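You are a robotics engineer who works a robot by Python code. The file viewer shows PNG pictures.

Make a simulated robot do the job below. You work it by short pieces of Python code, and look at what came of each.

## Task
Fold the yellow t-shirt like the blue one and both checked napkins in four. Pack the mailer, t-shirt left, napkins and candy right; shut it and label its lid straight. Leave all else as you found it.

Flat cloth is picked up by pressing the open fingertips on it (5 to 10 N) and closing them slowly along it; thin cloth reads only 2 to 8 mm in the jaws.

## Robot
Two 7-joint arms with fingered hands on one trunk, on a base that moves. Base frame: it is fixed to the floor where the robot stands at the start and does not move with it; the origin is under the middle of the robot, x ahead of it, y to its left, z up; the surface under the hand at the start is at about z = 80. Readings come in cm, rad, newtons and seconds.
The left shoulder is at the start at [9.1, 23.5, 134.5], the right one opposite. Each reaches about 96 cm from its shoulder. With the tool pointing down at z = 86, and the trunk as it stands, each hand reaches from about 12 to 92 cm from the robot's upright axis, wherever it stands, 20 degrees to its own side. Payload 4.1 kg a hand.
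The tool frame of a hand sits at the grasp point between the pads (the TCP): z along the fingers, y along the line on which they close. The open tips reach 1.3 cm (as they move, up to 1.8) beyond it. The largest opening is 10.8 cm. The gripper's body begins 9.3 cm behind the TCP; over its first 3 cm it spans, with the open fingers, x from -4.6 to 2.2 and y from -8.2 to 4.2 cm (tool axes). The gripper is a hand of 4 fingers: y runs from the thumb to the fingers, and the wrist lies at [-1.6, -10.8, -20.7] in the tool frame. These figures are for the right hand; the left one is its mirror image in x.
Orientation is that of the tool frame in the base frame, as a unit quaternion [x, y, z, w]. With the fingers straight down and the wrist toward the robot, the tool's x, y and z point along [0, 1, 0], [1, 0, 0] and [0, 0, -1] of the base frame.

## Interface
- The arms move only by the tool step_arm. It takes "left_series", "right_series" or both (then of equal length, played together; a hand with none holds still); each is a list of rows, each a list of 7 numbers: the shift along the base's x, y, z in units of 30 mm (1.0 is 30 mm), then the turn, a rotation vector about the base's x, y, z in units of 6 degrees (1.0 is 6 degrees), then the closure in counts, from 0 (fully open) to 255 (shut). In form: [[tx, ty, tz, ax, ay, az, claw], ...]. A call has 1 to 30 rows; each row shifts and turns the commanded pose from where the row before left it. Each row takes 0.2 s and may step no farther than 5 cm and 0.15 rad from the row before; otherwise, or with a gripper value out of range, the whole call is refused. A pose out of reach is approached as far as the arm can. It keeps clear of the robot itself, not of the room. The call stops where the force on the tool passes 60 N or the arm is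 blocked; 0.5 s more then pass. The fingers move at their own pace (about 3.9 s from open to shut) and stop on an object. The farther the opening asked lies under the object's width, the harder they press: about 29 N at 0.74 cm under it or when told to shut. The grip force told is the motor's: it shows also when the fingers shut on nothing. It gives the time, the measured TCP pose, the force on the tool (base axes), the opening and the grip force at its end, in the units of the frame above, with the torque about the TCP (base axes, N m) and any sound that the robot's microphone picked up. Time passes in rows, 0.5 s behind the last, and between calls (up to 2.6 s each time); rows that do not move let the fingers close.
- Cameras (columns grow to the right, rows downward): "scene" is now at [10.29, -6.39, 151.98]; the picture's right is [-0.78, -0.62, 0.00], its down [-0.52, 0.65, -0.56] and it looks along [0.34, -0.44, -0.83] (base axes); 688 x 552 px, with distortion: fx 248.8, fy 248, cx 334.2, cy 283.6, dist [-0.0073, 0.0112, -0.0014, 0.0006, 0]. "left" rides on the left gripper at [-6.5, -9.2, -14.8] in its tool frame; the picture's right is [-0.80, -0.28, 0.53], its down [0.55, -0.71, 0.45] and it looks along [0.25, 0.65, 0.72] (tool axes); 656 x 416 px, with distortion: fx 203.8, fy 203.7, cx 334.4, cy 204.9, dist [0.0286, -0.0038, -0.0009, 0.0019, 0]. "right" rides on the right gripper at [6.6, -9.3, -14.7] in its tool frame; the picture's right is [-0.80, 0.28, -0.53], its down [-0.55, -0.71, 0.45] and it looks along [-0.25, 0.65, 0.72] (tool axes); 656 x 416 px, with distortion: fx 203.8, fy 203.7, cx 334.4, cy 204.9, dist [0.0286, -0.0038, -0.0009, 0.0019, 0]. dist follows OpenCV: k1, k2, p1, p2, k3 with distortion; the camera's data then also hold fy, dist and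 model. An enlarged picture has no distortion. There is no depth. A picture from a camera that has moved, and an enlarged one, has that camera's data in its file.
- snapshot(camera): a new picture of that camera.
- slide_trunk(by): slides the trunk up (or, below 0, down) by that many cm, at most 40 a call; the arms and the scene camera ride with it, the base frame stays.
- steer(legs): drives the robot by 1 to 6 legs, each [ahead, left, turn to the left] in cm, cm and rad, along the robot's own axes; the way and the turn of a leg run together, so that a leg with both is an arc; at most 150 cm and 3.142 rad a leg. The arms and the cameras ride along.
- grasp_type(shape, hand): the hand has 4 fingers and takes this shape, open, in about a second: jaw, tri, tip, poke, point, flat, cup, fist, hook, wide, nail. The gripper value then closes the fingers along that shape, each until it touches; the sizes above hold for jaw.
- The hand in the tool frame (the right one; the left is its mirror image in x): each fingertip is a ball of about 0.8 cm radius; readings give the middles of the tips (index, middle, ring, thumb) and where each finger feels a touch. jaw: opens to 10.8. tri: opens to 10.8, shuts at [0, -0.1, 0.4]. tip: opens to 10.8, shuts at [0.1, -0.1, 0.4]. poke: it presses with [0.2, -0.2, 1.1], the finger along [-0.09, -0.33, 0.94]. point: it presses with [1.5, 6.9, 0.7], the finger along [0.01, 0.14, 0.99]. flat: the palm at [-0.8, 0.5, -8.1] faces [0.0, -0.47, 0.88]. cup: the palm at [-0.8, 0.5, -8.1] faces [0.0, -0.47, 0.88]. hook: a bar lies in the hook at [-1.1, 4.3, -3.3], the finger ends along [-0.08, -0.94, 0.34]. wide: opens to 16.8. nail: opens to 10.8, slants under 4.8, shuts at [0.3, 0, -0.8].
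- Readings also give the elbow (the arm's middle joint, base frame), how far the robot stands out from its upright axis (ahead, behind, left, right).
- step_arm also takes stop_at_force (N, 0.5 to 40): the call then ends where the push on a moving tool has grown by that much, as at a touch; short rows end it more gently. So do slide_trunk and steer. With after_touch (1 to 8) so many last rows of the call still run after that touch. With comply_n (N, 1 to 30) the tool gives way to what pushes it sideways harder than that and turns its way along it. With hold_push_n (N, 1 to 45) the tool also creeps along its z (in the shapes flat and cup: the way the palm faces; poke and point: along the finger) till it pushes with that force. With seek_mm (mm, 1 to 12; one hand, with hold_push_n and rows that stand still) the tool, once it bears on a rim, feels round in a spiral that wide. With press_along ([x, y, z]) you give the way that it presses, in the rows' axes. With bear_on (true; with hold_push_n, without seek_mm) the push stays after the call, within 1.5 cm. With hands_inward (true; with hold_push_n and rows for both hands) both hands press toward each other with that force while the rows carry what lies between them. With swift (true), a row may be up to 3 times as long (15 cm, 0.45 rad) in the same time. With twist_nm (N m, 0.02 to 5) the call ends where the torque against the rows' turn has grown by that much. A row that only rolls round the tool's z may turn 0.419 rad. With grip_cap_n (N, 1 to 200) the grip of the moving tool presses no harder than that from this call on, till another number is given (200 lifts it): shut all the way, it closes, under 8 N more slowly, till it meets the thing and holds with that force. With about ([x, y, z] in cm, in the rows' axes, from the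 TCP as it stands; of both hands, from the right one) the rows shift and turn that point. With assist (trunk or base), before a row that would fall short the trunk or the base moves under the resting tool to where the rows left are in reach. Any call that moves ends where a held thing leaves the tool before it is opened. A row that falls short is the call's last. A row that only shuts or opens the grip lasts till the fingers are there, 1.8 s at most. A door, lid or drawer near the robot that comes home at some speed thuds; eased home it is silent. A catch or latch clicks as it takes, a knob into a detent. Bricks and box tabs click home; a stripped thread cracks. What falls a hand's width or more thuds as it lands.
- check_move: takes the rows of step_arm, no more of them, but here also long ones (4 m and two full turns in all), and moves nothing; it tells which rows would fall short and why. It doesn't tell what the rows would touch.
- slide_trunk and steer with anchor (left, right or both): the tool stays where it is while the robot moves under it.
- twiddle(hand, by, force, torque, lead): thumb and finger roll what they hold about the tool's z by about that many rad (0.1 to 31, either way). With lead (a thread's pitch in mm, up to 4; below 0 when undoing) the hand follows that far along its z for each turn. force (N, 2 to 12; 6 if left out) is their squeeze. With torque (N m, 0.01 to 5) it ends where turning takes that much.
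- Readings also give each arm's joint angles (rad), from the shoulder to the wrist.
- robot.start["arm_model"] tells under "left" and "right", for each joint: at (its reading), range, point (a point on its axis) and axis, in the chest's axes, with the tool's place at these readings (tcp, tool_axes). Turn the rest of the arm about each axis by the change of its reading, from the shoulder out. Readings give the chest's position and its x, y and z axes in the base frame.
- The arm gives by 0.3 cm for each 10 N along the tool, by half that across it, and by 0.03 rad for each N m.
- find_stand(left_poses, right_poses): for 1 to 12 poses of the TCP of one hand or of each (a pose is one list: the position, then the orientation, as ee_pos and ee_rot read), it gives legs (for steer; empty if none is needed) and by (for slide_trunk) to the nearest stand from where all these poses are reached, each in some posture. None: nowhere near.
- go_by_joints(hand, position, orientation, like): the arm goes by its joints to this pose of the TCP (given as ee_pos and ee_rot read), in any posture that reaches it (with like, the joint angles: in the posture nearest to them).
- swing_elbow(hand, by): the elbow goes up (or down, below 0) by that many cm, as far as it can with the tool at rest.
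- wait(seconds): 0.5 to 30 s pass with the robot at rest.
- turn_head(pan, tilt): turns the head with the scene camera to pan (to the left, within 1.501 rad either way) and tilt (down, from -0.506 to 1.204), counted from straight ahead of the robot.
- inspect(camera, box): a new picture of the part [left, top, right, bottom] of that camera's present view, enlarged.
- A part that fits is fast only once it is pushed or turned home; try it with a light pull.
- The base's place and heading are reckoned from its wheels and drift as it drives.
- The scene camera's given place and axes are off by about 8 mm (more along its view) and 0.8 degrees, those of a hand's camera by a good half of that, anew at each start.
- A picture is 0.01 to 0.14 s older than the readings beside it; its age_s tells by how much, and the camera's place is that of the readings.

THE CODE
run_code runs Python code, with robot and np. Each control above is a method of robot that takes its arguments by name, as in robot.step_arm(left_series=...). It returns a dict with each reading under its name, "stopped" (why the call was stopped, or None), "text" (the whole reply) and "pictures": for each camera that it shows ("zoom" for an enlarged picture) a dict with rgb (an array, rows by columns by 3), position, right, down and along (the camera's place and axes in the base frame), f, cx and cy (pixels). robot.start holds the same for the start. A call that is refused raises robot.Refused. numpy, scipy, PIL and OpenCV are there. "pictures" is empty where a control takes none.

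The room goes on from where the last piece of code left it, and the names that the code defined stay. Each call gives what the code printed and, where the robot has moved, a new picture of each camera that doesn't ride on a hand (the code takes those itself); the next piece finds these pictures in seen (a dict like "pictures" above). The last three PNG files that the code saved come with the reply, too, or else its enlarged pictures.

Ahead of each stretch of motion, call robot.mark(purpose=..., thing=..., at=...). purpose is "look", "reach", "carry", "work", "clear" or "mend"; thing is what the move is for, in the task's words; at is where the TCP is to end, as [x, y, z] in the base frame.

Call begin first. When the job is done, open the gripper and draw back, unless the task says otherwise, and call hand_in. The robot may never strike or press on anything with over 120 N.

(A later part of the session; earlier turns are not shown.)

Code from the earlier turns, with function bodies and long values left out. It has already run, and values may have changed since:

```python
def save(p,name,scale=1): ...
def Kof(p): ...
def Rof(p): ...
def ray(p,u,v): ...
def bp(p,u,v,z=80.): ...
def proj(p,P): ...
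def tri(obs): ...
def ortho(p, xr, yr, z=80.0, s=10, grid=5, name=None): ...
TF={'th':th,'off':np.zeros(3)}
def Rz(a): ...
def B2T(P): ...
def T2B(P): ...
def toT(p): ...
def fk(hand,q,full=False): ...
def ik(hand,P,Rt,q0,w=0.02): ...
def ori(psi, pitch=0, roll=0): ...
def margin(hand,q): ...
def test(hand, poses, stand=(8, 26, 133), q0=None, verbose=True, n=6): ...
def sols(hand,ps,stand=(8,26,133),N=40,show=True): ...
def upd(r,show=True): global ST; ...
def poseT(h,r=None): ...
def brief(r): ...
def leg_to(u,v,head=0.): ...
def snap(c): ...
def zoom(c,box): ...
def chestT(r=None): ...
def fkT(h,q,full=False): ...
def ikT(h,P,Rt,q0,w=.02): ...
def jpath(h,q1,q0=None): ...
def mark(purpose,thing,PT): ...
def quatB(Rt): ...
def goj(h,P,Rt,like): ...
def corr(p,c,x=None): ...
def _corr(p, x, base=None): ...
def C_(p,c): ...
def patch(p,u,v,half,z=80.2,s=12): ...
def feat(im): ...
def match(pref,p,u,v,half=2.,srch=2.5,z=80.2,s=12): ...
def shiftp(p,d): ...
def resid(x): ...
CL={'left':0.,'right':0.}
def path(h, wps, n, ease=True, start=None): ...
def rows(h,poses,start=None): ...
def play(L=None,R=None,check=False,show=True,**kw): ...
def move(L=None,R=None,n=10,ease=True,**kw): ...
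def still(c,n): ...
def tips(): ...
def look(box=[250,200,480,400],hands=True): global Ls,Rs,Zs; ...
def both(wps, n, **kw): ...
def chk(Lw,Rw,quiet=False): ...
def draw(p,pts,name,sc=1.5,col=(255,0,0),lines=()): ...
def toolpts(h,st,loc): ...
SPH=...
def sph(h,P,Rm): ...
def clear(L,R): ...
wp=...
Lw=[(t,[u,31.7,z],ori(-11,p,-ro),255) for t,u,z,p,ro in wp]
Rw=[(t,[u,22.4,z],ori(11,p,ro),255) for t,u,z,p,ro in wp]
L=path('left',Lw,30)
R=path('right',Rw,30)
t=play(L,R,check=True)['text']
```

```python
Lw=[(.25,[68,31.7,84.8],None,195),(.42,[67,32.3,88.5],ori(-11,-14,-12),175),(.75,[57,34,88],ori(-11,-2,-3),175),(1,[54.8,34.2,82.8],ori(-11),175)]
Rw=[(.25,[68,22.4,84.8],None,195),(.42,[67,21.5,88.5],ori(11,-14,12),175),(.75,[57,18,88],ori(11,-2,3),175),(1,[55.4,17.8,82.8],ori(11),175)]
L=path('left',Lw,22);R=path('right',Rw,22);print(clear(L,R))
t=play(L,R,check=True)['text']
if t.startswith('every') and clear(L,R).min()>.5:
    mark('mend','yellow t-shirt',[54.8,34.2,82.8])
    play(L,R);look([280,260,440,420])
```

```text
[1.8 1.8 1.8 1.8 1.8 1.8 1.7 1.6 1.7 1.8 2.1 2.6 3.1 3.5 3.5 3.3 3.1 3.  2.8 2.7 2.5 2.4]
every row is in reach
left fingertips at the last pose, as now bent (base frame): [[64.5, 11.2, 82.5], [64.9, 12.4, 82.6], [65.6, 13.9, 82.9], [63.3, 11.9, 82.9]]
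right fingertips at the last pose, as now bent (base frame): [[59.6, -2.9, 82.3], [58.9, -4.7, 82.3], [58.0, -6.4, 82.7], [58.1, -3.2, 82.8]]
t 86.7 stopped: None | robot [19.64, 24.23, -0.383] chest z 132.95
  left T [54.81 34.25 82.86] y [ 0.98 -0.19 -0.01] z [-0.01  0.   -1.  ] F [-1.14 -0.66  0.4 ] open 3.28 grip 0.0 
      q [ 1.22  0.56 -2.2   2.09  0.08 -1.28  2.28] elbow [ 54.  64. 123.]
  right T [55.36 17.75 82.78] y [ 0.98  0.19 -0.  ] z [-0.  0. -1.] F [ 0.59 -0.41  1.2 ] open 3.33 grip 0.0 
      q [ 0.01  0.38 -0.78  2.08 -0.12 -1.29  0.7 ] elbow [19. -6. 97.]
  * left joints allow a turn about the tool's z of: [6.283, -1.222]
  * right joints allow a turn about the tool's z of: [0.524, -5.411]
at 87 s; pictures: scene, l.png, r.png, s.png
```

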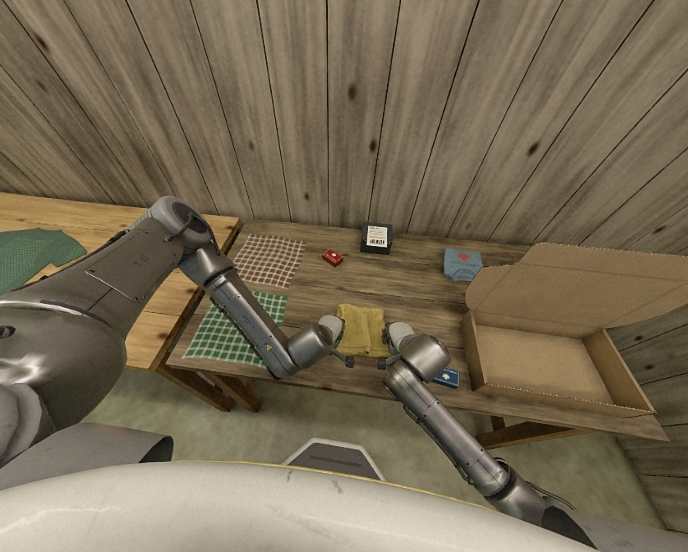

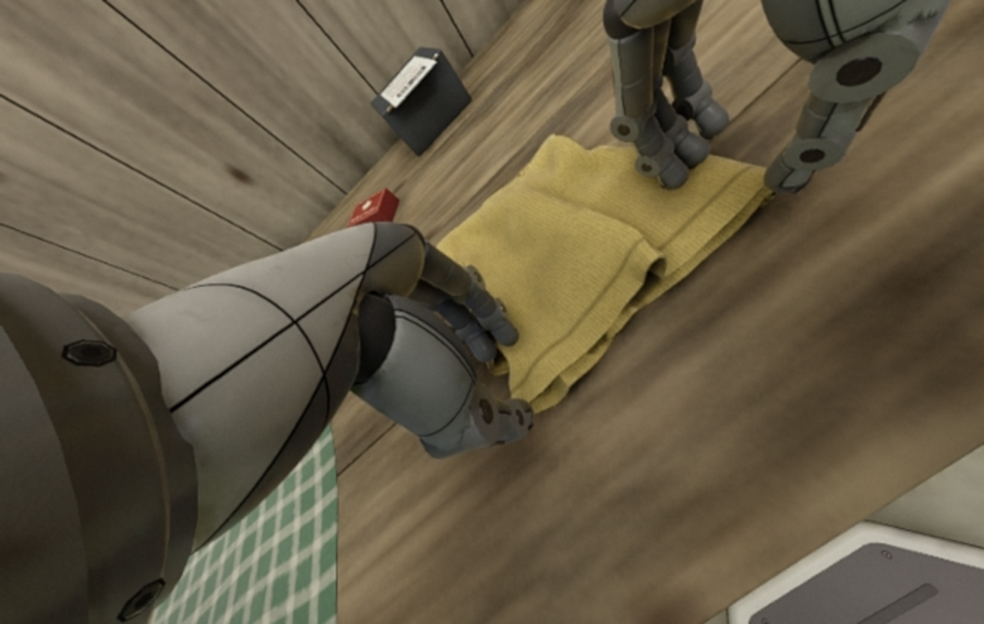

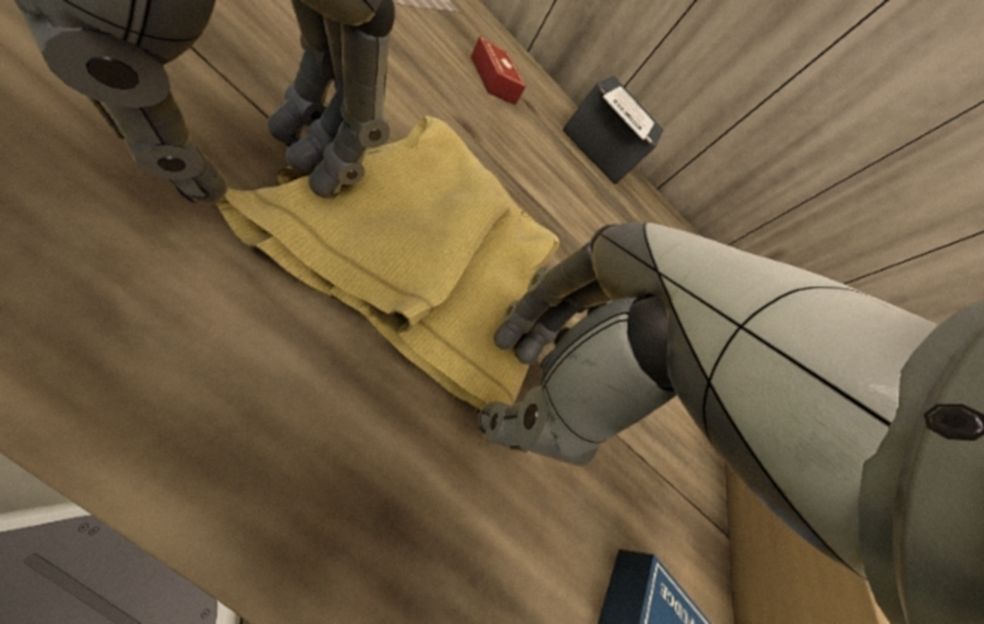

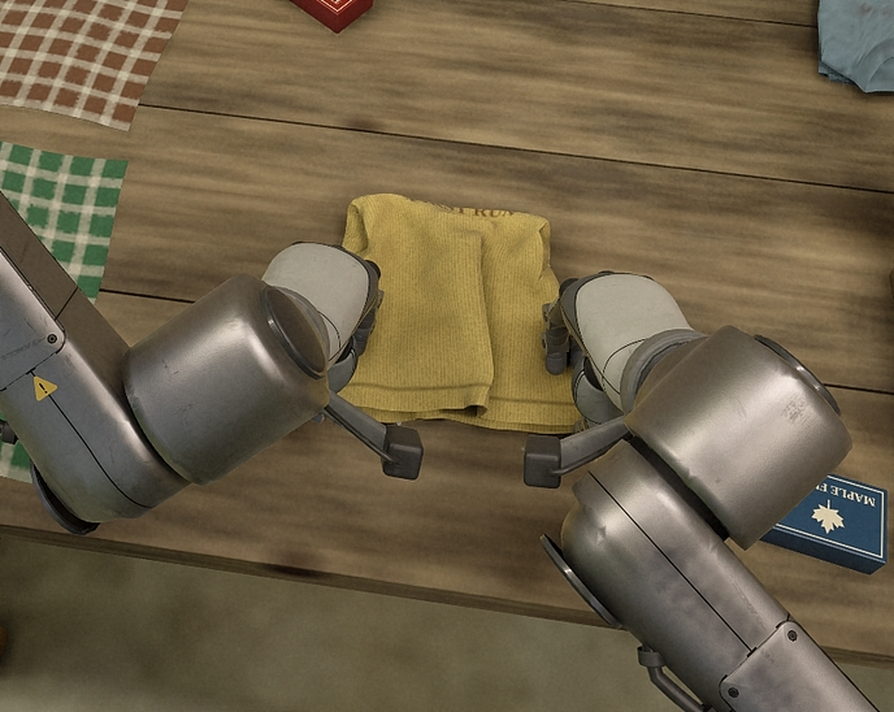

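```python
def pinch(hands=('left','right'),npress=7,F=7,nclose=None,drift=None):
    c=CL[hands[0]];n=nclose or max(6,int((255-c)/9))
    rr={h:still(CL[h],npress)+still((CL[h],255),n)+still(255,2) for h in hands}
    if drift:
        for h,d in drift.items():
            dB=Rz(TF['th'])@np.array(d,float)/3/n
            for row in rr[h][npress:npress+n]: row[:3]=[float(x) for x in dB]
    return play(rr.get('left'),rr.get('right'),hold_push_n=F,press_along=[0,0,-1])
mark('mend','yellow t-shirt',[54.8,34.2,81.4])
pinch();tips()
mark('mend','yellow t-shirt',[57.5,35,88.5])
move(L=[(1,[57.5,35.2,88.5],ori(-11,-8),255)],R=[(1,[57.8,17,88.5],ori(11,-8),255)],n=8)
look([280,260,440,420])
```

```text
t 92.1 stopped: None | robot [19.63, 24.23, -0.383] chest z 132.95
  left T [54.79 34.06 81.58] y [ 0.98 -0.19 -0.  ] z [-0. -0. -1.] F [-2.58 -2.18  7.7 ] open 0.81 grip 29.2 
      q [ 1.19  0.55 -2.2   2.05  0.06 -1.26  2.27] elbow [ 53.  64. 121.]
  right T [55.42 17.76 81.62] y [0.98 0.19 0.  ] z [-0.    0.01 -1.  ] F [ 1.43 -1.48  7.5 ] open 0.42 grip 28.2 
      q [ 0.    0.38 -0.78  2.04 -0.13 -1.25  0.7 ] elbow [19. -6. 96.]
  * left joints allow a turn about the tool's z of: [6.283, -1.222]
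  * right joints allow a turn about the tool's z of: [0.524, -5.411]
left 0.81 [[-0.23, 1.28, 0.4], [1.15, 0.61, 0.12], [2.59, 0.71, 0.07], [-0.32, -0.12, -0.09]]
right 0.42 [[1.32, 0.75, 0.33], [-1.02, 0.74, 0.28], [-2.73, 0.58, 0.04], [0.27, -0.13, -0.13]]
t 94.2 stopped: None | robot [19.63, 24.23, -0.383] chest z 133.06
  left T [57.54 35.31 88.19] y [ 0.97 -0.19 -0.14] z [-0.14  0.03 -0.99] F [-1.82 -0.28  0.7 ] open 0.26 grip 29.4 
      q [ 1.38  0.66 -2.13  2.16  0.35 -1.12  2.15] elbow [ 55.  66. 130.]
  right T [57.77 17.02 88.21] y [ 0.97  0.19 -0.14] z [-0.14 -0.03 -0.99] F [0.77 0.51 0.1 ] open 0.1 grip 28.9 
      q [ 0.17  0.36 -0.7   2.14  0.1  -1.6   0.65] elbow [26. -6. 98.]
  * left joints allow a turn about the tool's z of: [6.283, -1.396]
  * right joints allow a turn about the tool's z of: [0.524, -4.363]
at 95 s; pictures: scene, l.png, r.png, s.png
```

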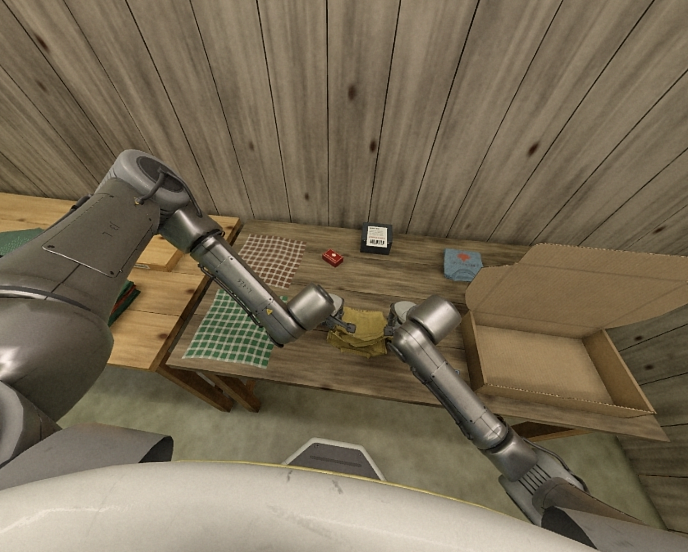

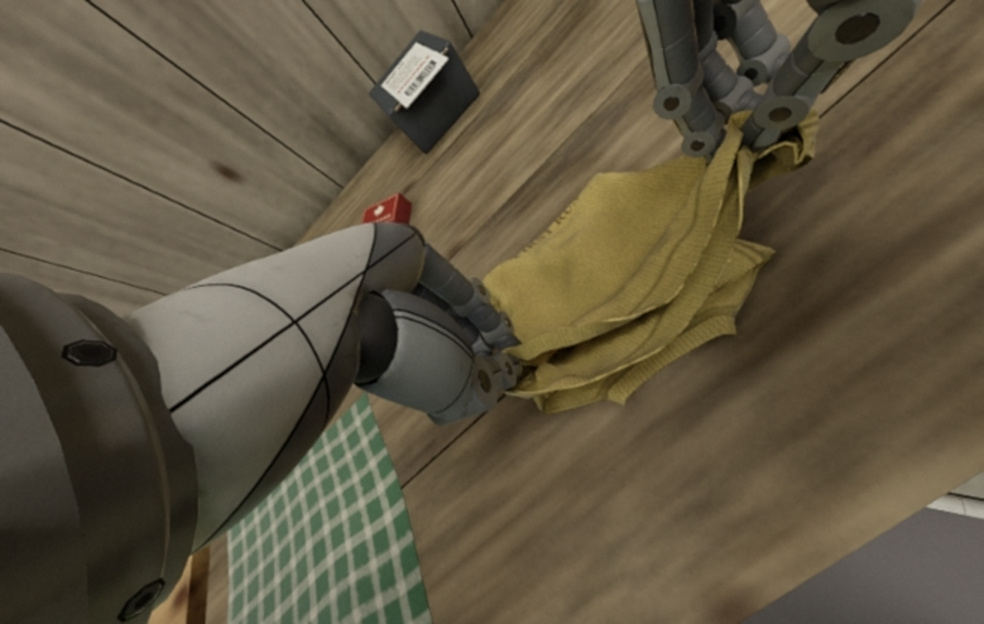

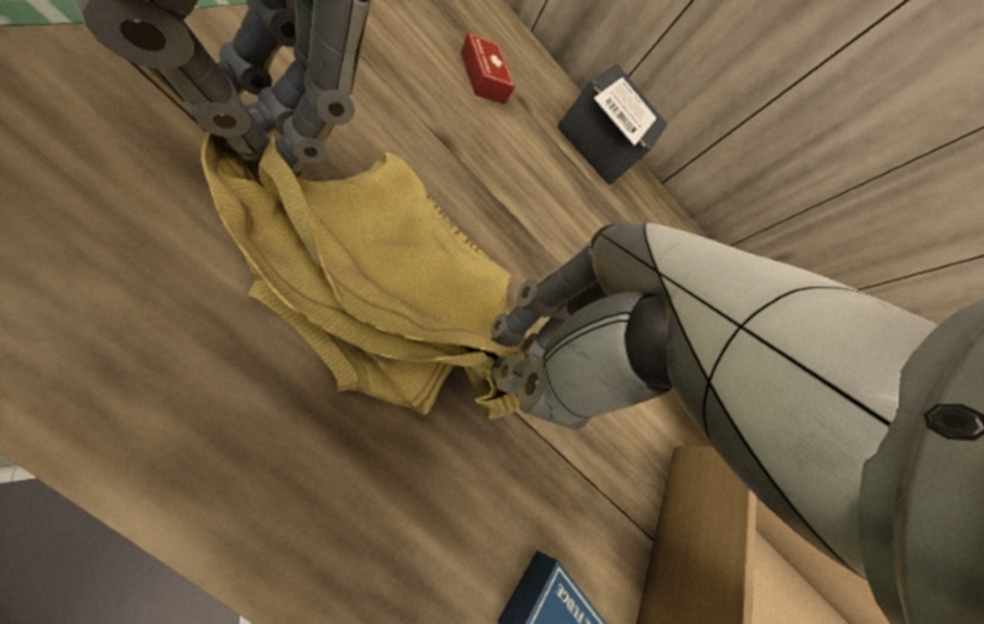

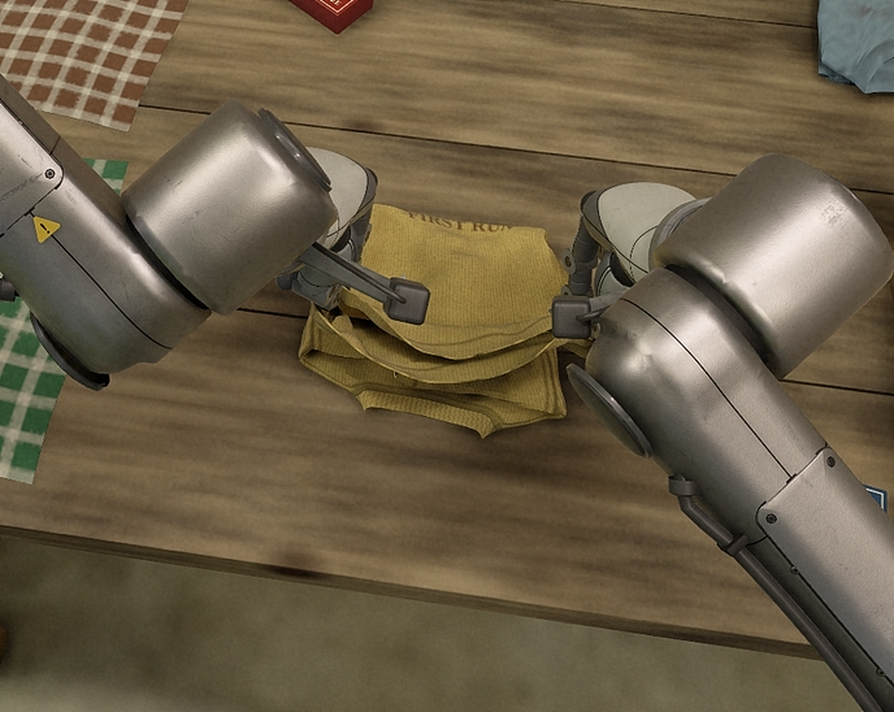

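```python
save(zoom('scene',[318,305,398,365]),'s.png',1.3)
save(zoom('right',[110,60,290,290]),'r.png',1.5)
save(zoom('left',[310,190,450,290]),'l.png',1.3)
```

```text
at 95 s; pictures: s.png, r.png, l.png
```

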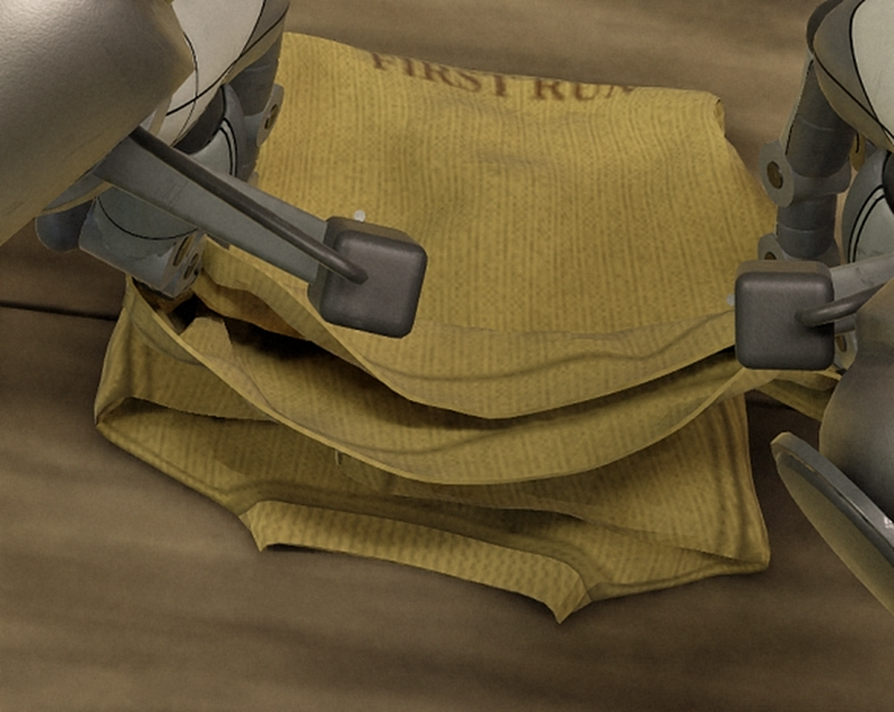

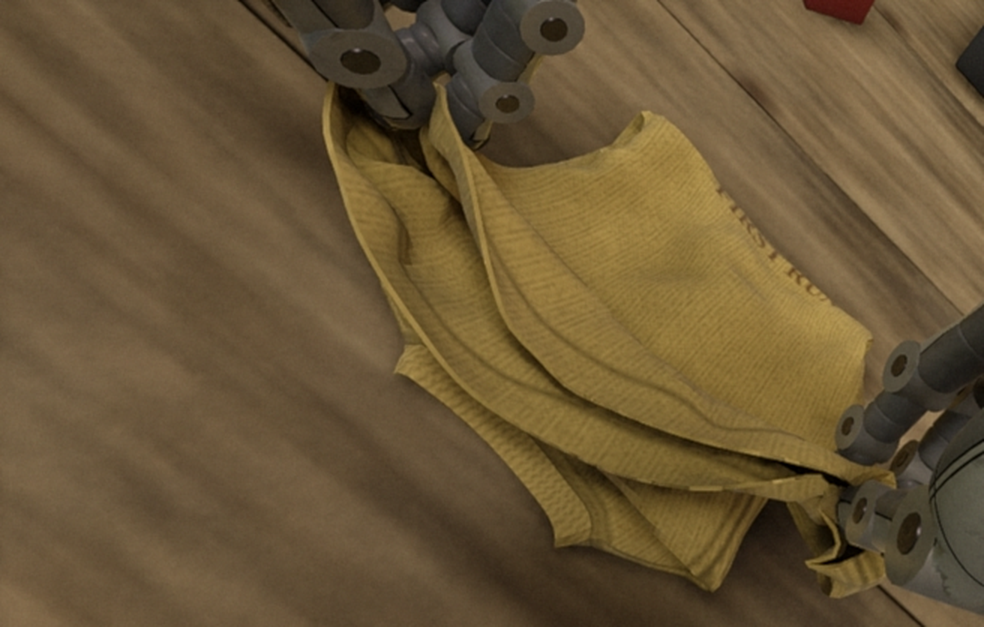

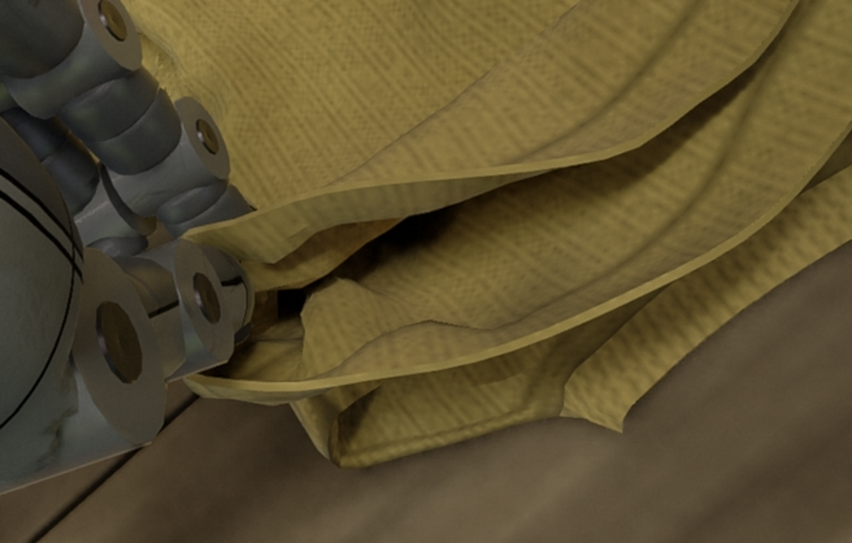

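```python
wp=[(.3,63,93.5,20,-10),(.55,71,94,21.3,-12),(.8,79.5,88.5,22,-14),(1,85,83.3,22.2,-15)]
Lw=[(t,[u,26.3+s/2,z],ori(-6,p),255) for t,u,z,s,p in wp];Rw=[(t,[u,26.3-s/2,z],ori(6,p),255) for t,u,z,s,p in wp]
L=path('left',Lw,22);R=path('right',Rw,22);print(clear(L,R))
t=play(L,R,check=True)['text']
if t.startswith('every') and clear(L,R).min()>.5:
    mark('mend','yellow t-shirt',[85,37.4,83.3])
    play(L,R);look([280,230,450,390])
```

```text
[3.4 3.4 3.4 3.4 3.4 3.4 3.4 3.5 3.8 4.1 4.4 4.6 4.8 4.9 5.  5.1 5.2 5.2 5.3 5.3 5.3 5.3]
every row is in reach
left fingertips at the last pose, as now bent (base frame): [[93.4, 2.7, 82.4], [93.7, 4.6, 82.8], [94.3, 6.3, 83.2], [92.8, 3.7, 83.3]]
right fingertips at the last pose, as now bent (base frame): [[85.9, -15.7, 82.5], [85.0, -17.9, 82.8], [84.2, -19.4, 83.2], [84.9, -16.4, 83.3]]
t 100.3 stopped: None | robot [19.63, 24.23, -0.383] chest z 133.01
  left T [85.07 37.3  83.24] y [ 0.96 -0.1  -0.26] z [-0.26  0.03 -0.97] F [-1.2  -1.33  3.7 ] open 0.1 grip 28.4 
      q [ 1.41  0.35 -2.11  1.06  1.39 -0.55  1.21] elbow [ 57.  54. 127.]
  right T [85.05 15.17 83.23] y [ 0.96  0.1  -0.26] z [-0.26 -0.03 -0.97] F [ 0.19  4.47 -0.6 ] open 0.08 grip 29.0 
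      q [ 0.8   0.2  -0.57  0.96  0.43 -1.2   0.46] elbow [ 47.   4. 109.]
  * left_touch: [-, [1.29, 2.81, -0.12], -, -]
  * left joints allow a turn about the tool's z of: [0.349, -0.873]
  * right joints allow a turn about the tool's z of: [0.698, -0.698]
at 101 s; pictures: scene, l.png, r.png, s.png
```

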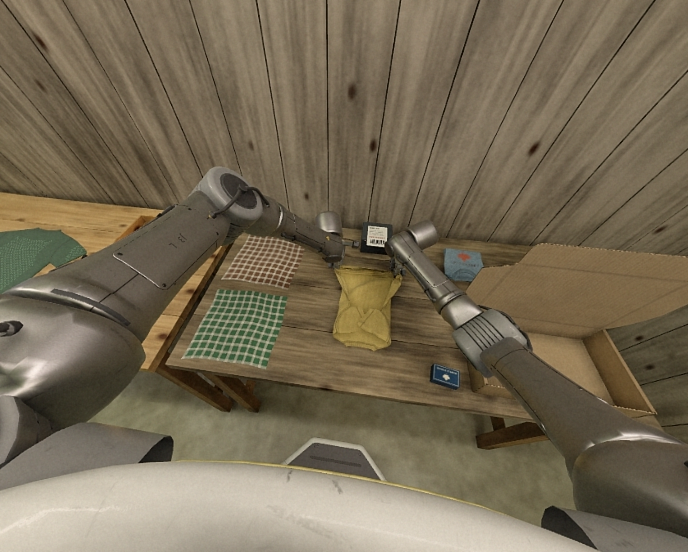

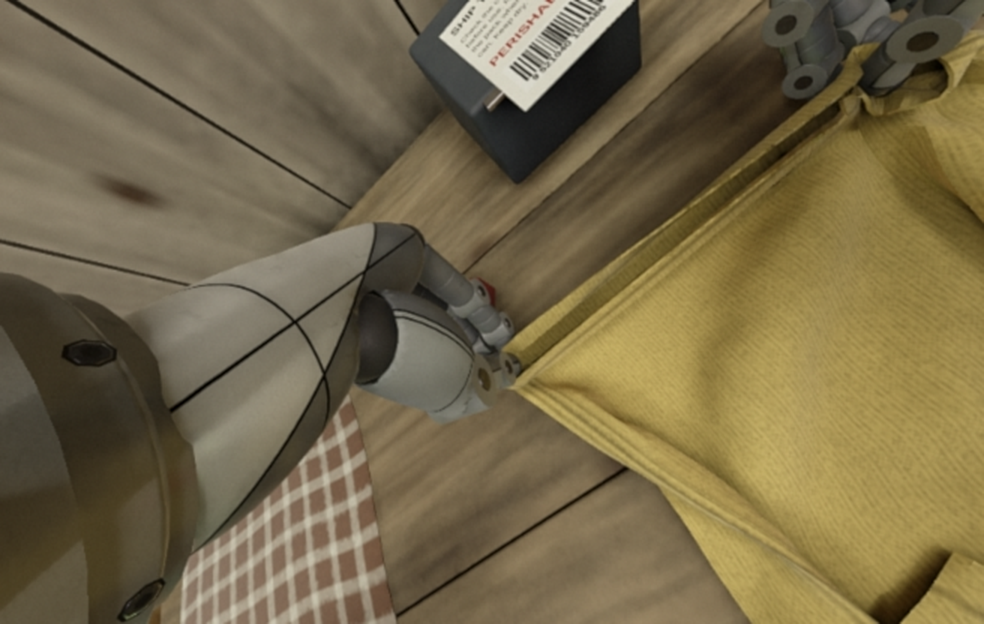

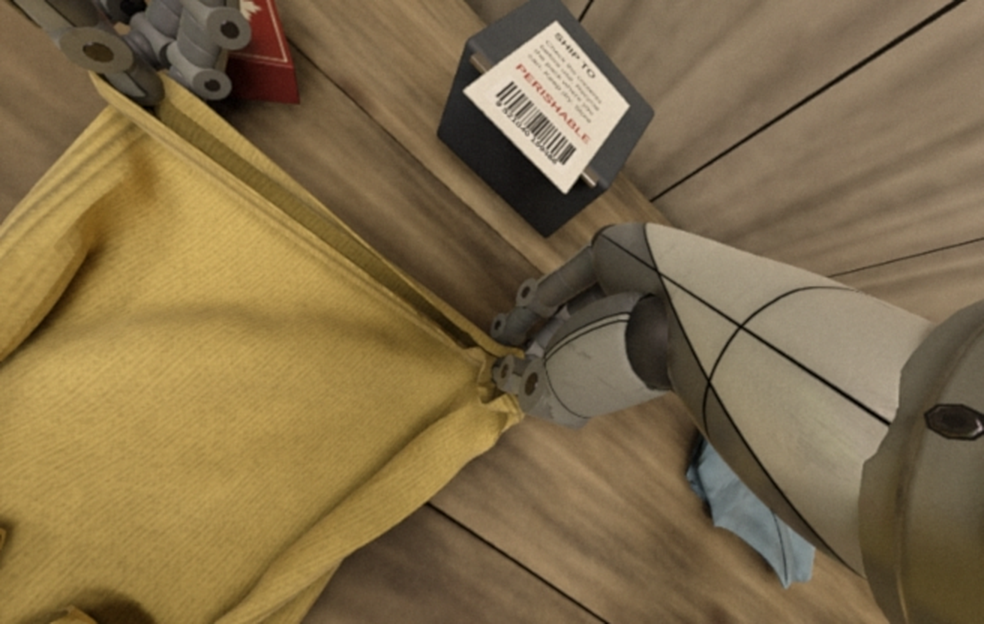

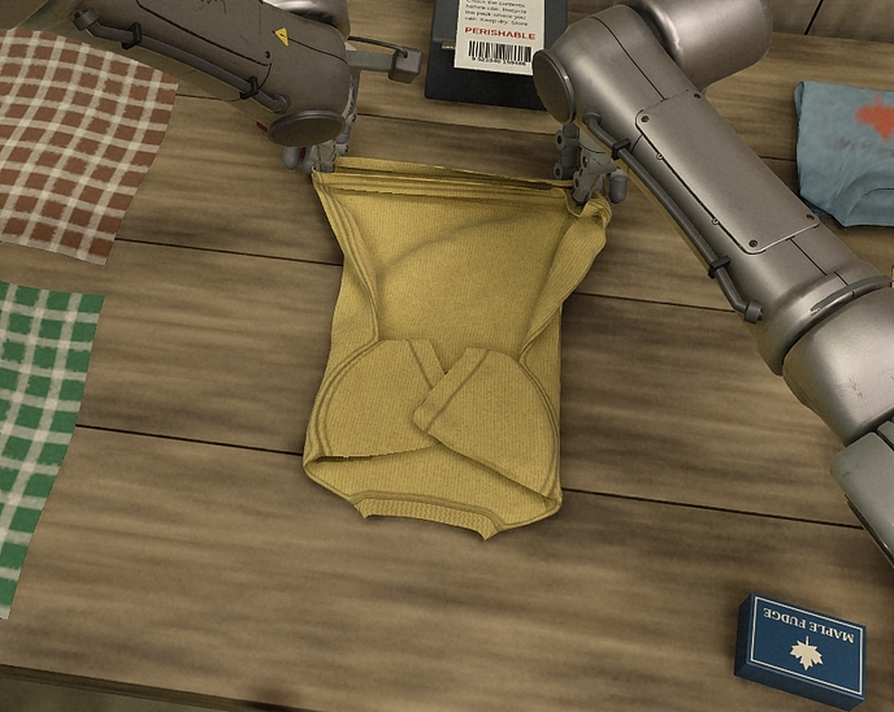

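```python
ortho(C_(Zs,'scene'),(48,92),(8,44),z=80.7,s=20,grid=2,name='o1.png')
save(zoom('right',[280,200,420,330]),'r.png',1.3)
save(zoom('left',[490,0,656,130]),'l.png',1.3)
```

```text
at 102 s; pictures: o1.png, r.png, l.png
```

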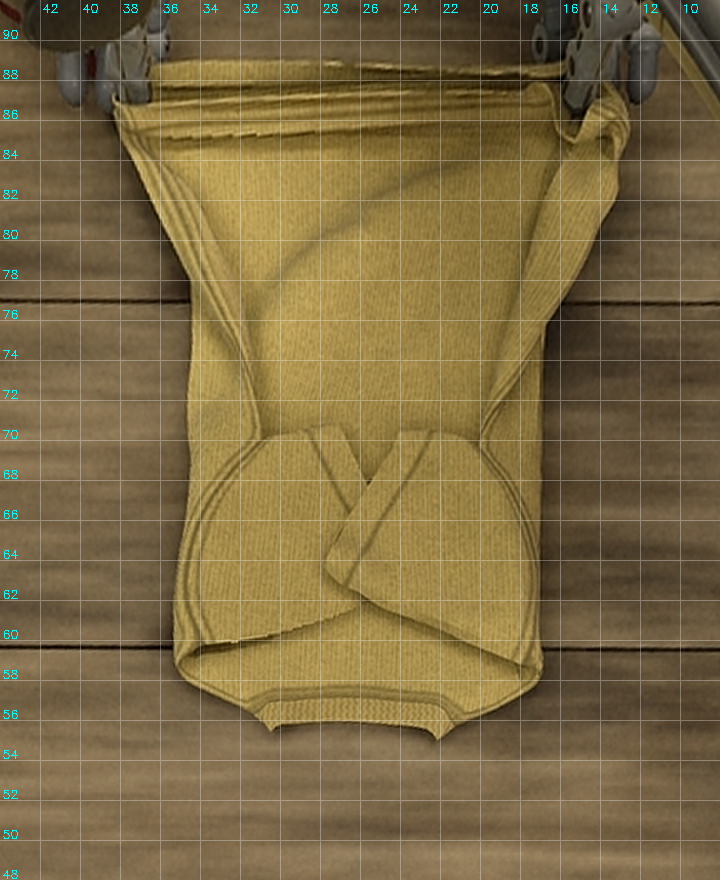

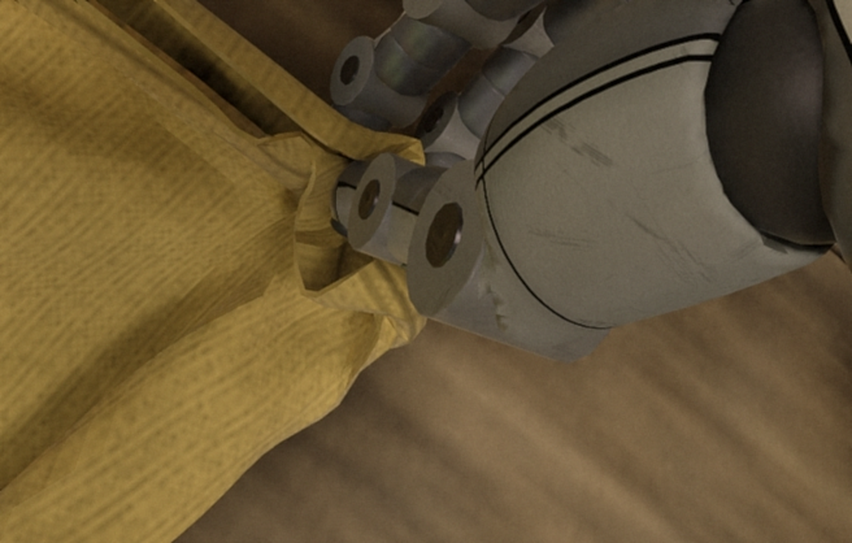

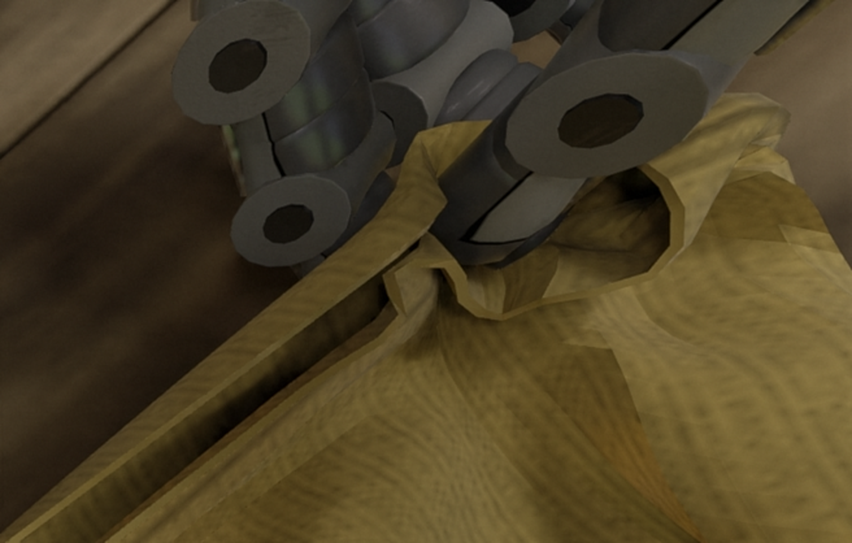

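```python
Lw=[(.35,[84.6,33.8,85.2],ori(-9,-13,-6),255),(.7,[86.3,30.4,84.7],ori(-11,-12,-11),255),(1,[88.3,28.8,83.1],ori(-11,-10,-13),255)]
Rw=[(.35,[85.3,17.4,84.0],ori(9,-13,6),255),(.7,[86.8,19.3,83.7],ori(11,-12,11),255),(1,[88.3,20.2,82.9],ori(11,-10,13),255)]
L=path('left',Lw,14);R=path('right',Rw,14);print(clear(L,R))
t=play(L,R,check=True)['text']
if t.startswith('every') and clear(L,R).min()>.5:
    mark('mend','yellow t-shirt',[88.3,28.8,83.1])
    play(L,R);look([280,230,450,390])
```

```text
[5.  4.8 4.5 4.2 3.9 3.4 2.8 2.3 1.9 1.5 1.2 0.9 0.8 0.7]
every row is in reach
left fingertips at the last pose, as now bent (base frame): [[93.3, -6.5, 82.5], [93.6, -4.5, 82.5], [94.3, -2.9, 82.5], [92.7, -5.3, 83.3]]
right fingertips at the last pose, as now bent (base frame): [[90.8, -12.1, 82.6], [90.0, -14.2, 82.3], [89.3, -15.9, 82.3], [89.7, -12.9, 83.0]]
t 106.0 stopped: None | robot [19.64, 24.23, -0.383] chest z 132.98
  left T [88.46 28.8  82.94] y [ 0.97 -0.19 -0.17] z [-0.21 -0.18 -0.96] F [-0.84  1.07  1.4 ] open 0.08 grip 13.3 
      q [ 1.3   0.18 -1.88  0.7   1.62 -0.47  0.82] elbow [ 55.  49. 122.]
  right T [88.23 20.17 82.92] y [ 0.97  0.18 -0.17] z [-0.21  0.19 -0.96] F [0.48 1.26 0.  ] open 0.05 grip 28.9 
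      q [ 0.88  0.14 -0.5   0.76  0.62 -0.97  0.32] elbow [ 49.   6. 111.]
  * left joints allow a turn about the tool's z of: [0.0, -0.524]
  * right joints allow a turn about the tool's z of: [0.349, -0.349]
at 106 s; pictures: scene, l.png, r.png, s.png
```

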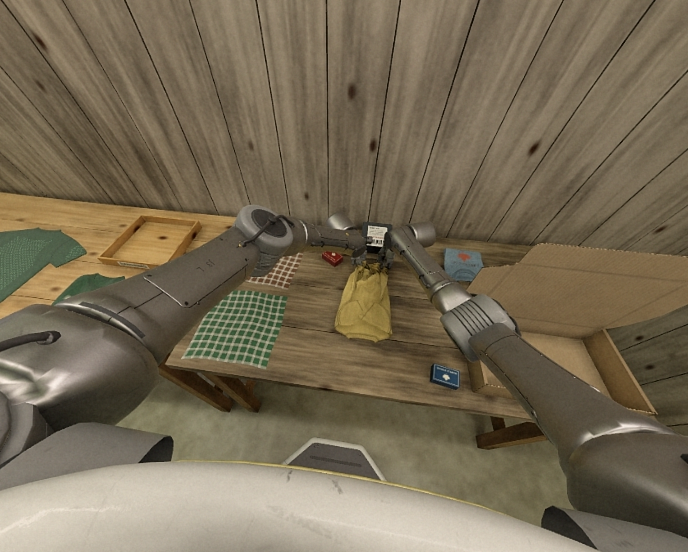

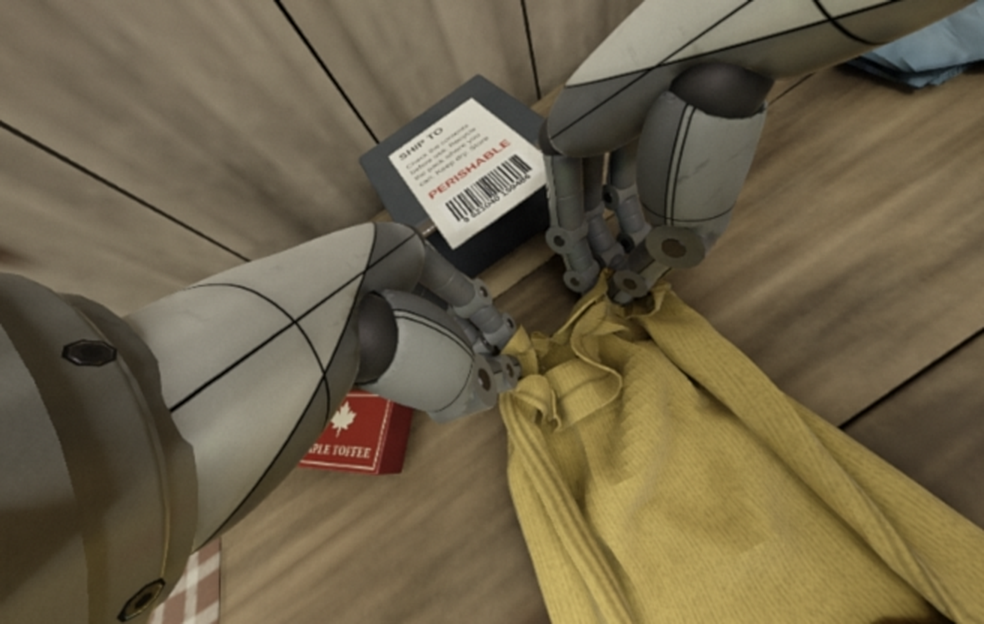

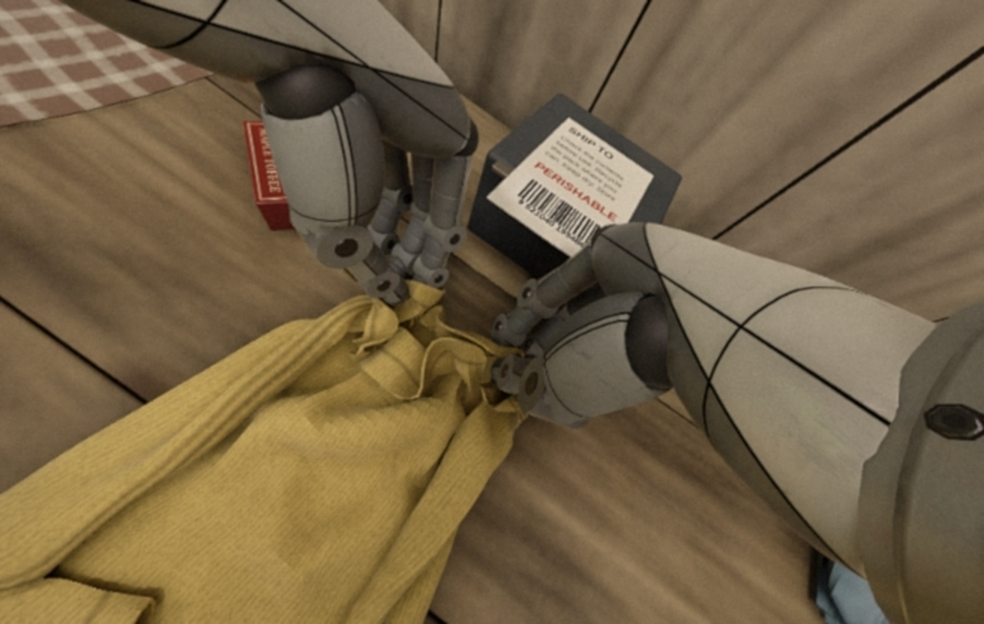

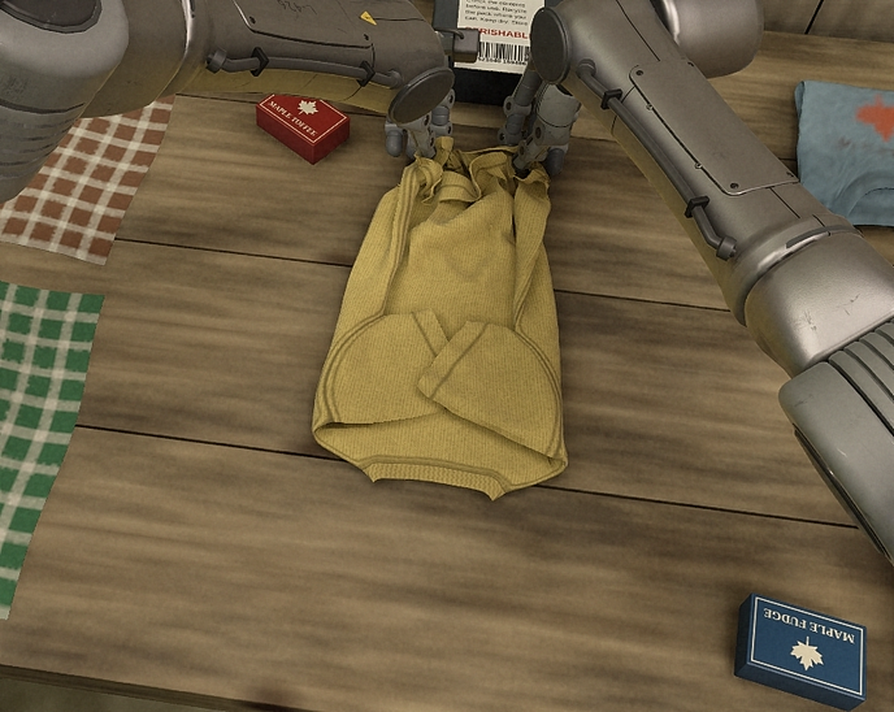

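```python
Sz=C_(Zs,'scene')
ortho(Sz,(52,106),(4,48),z=80.4,s=16,grid=2,name='o1.png')
print('candy bottom corner',bp(Sz,313/1.3,164/1.3,80.15),bp(Sz,349/1.3,140/1.3,80.15))
Lc=C_(Ls,'left');Rc=C_(Rs,'right')
zl=zoom('left',[230,40,390,190]);zr=zoom('right',[300,55,470,190]);save(zl,'l.png',1.5);save(zr,'r.png',1.5)
print('label near-left',tri([(Lc,452/1.5,248/1.5),(Rc,488/1.5,200/1.5)]),'far-left',tri([(Lc,388/1.5,153/1.5),(Rc,570/1.5,118/1.5)]),'far-right',tri([(Lc,472/1.5,98/1.5),(Rc,653/1.5,177/1.5)]))
```

```text
candy bottom corner [88.01 38.35 80.15] [91.35 35.53 80.15]
label near-left (array([94.28, 27.06, 87.53]), array([0.08, 0.08])) far-left (array([104.86,  26.87,  88.16]), array([0.07, 0.07])) far-right (array([105.18,  19.53,  87.81]), array([0., 0.]))
at 106 s; pictures: o1.png, l.png, r.png
```

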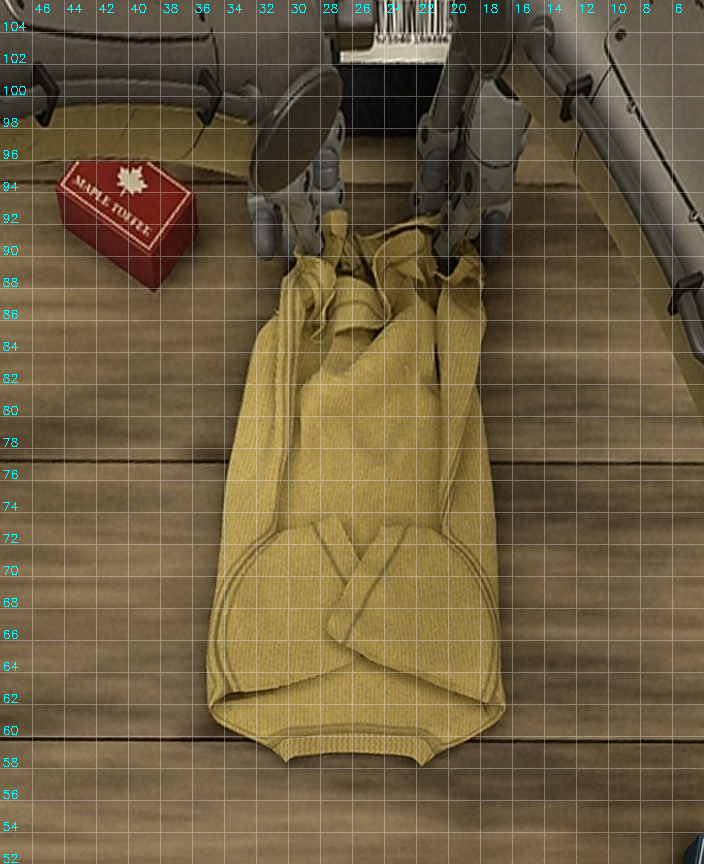

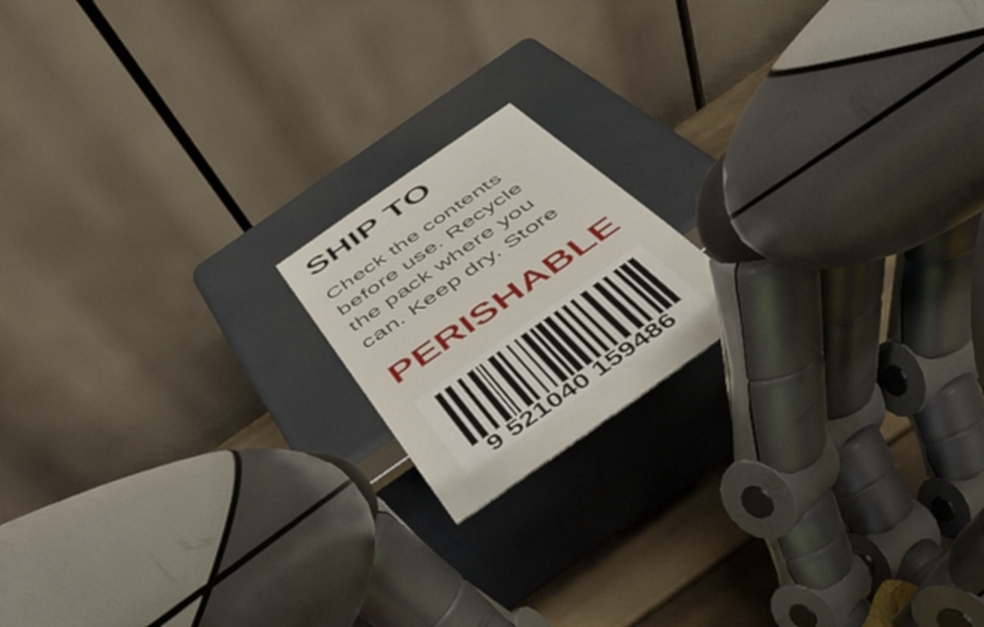

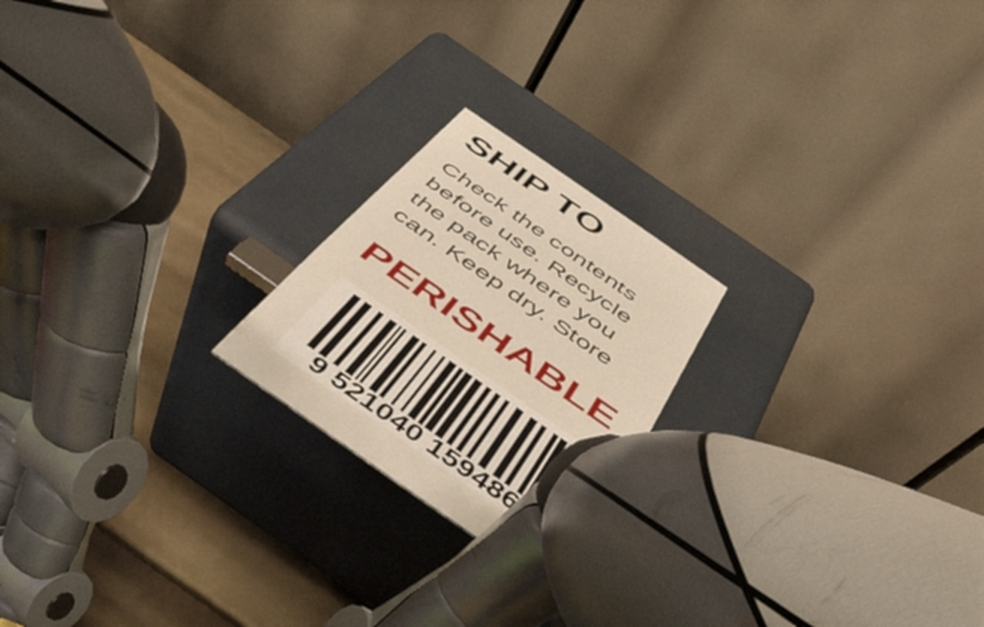

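```python
Lw=[(.5,[87.3,31.0,84.0],ori(-9,-8,-6),255),(1,[87.8,32.0,82.7],ori(-6,-8,0),255)]
Rw=[(.5,[87.0,14.0,84.0],ori(9,-8,6),255),(1,[87.6,10.0,82.5],ori(6,-8,0),255)]
L=path('left',Lw,12);R=path('right',Rw,12);print(clear(L,R))
t=play(L,R,check=True)['text']
if t.startswith('every') and clear(L,R).min()>.5:
    mark('mend','yellow t-shirt',[87.8,32,82.7])
    play(L,R);look([280,230,450,390])
```

```text
[1.1 1.9 2.7 3.5 4.2 4.8 5.1 5.4 5.6 5.6 5.6 5.5]
every row is in reach
left fingertips at the last pose, as now bent (base frame): [[93.8, -3.2, 82.1], [94.1, -1.1, 82.4], [94.7, 0.5, 82.9], [93.1, -2.1, 82.9]]
right fingertips at the last pose, as now bent (base frame): [[86.6, -21.5, 81.9], [85.6, -23.6, 82.1], [84.8, -25.2, 82.5], [85.5, -22.1, 82.5]]
t 108.9 stopped: None | robot [19.64, 24.23, -0.383] chest z 133.05
  left T [87.65 31.99 82.85] y [ 0.99 -0.1  -0.14] z [-0.14  0.01 -0.99] F [-1.88 -2.34  1.  ] open 0.05 grip 17.1 
      q [ 1.39  0.23 -2.15  0.93  1.25 -0.5   1.38] elbow [ 56.  50. 125.]
  right T [87.52 10.02 82.51] y [ 0.98  0.11 -0.14] z [-0.14 -0.01 -0.99] F [1.14 2.59 0.7 ] open 0.05 grip 29.1 
      q [ 0.76  0.26 -0.53  0.95  0.42 -1.04  0.39] elbow [ 46.   1. 108.]
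  * left joints allow a turn about the tool's z of: [0.175, -0.524]
  * right joints allow a turn about the tool's z of: [0.873, -0.698]
at 109 s; pictures: scene, l.png, r.png, s.png
```

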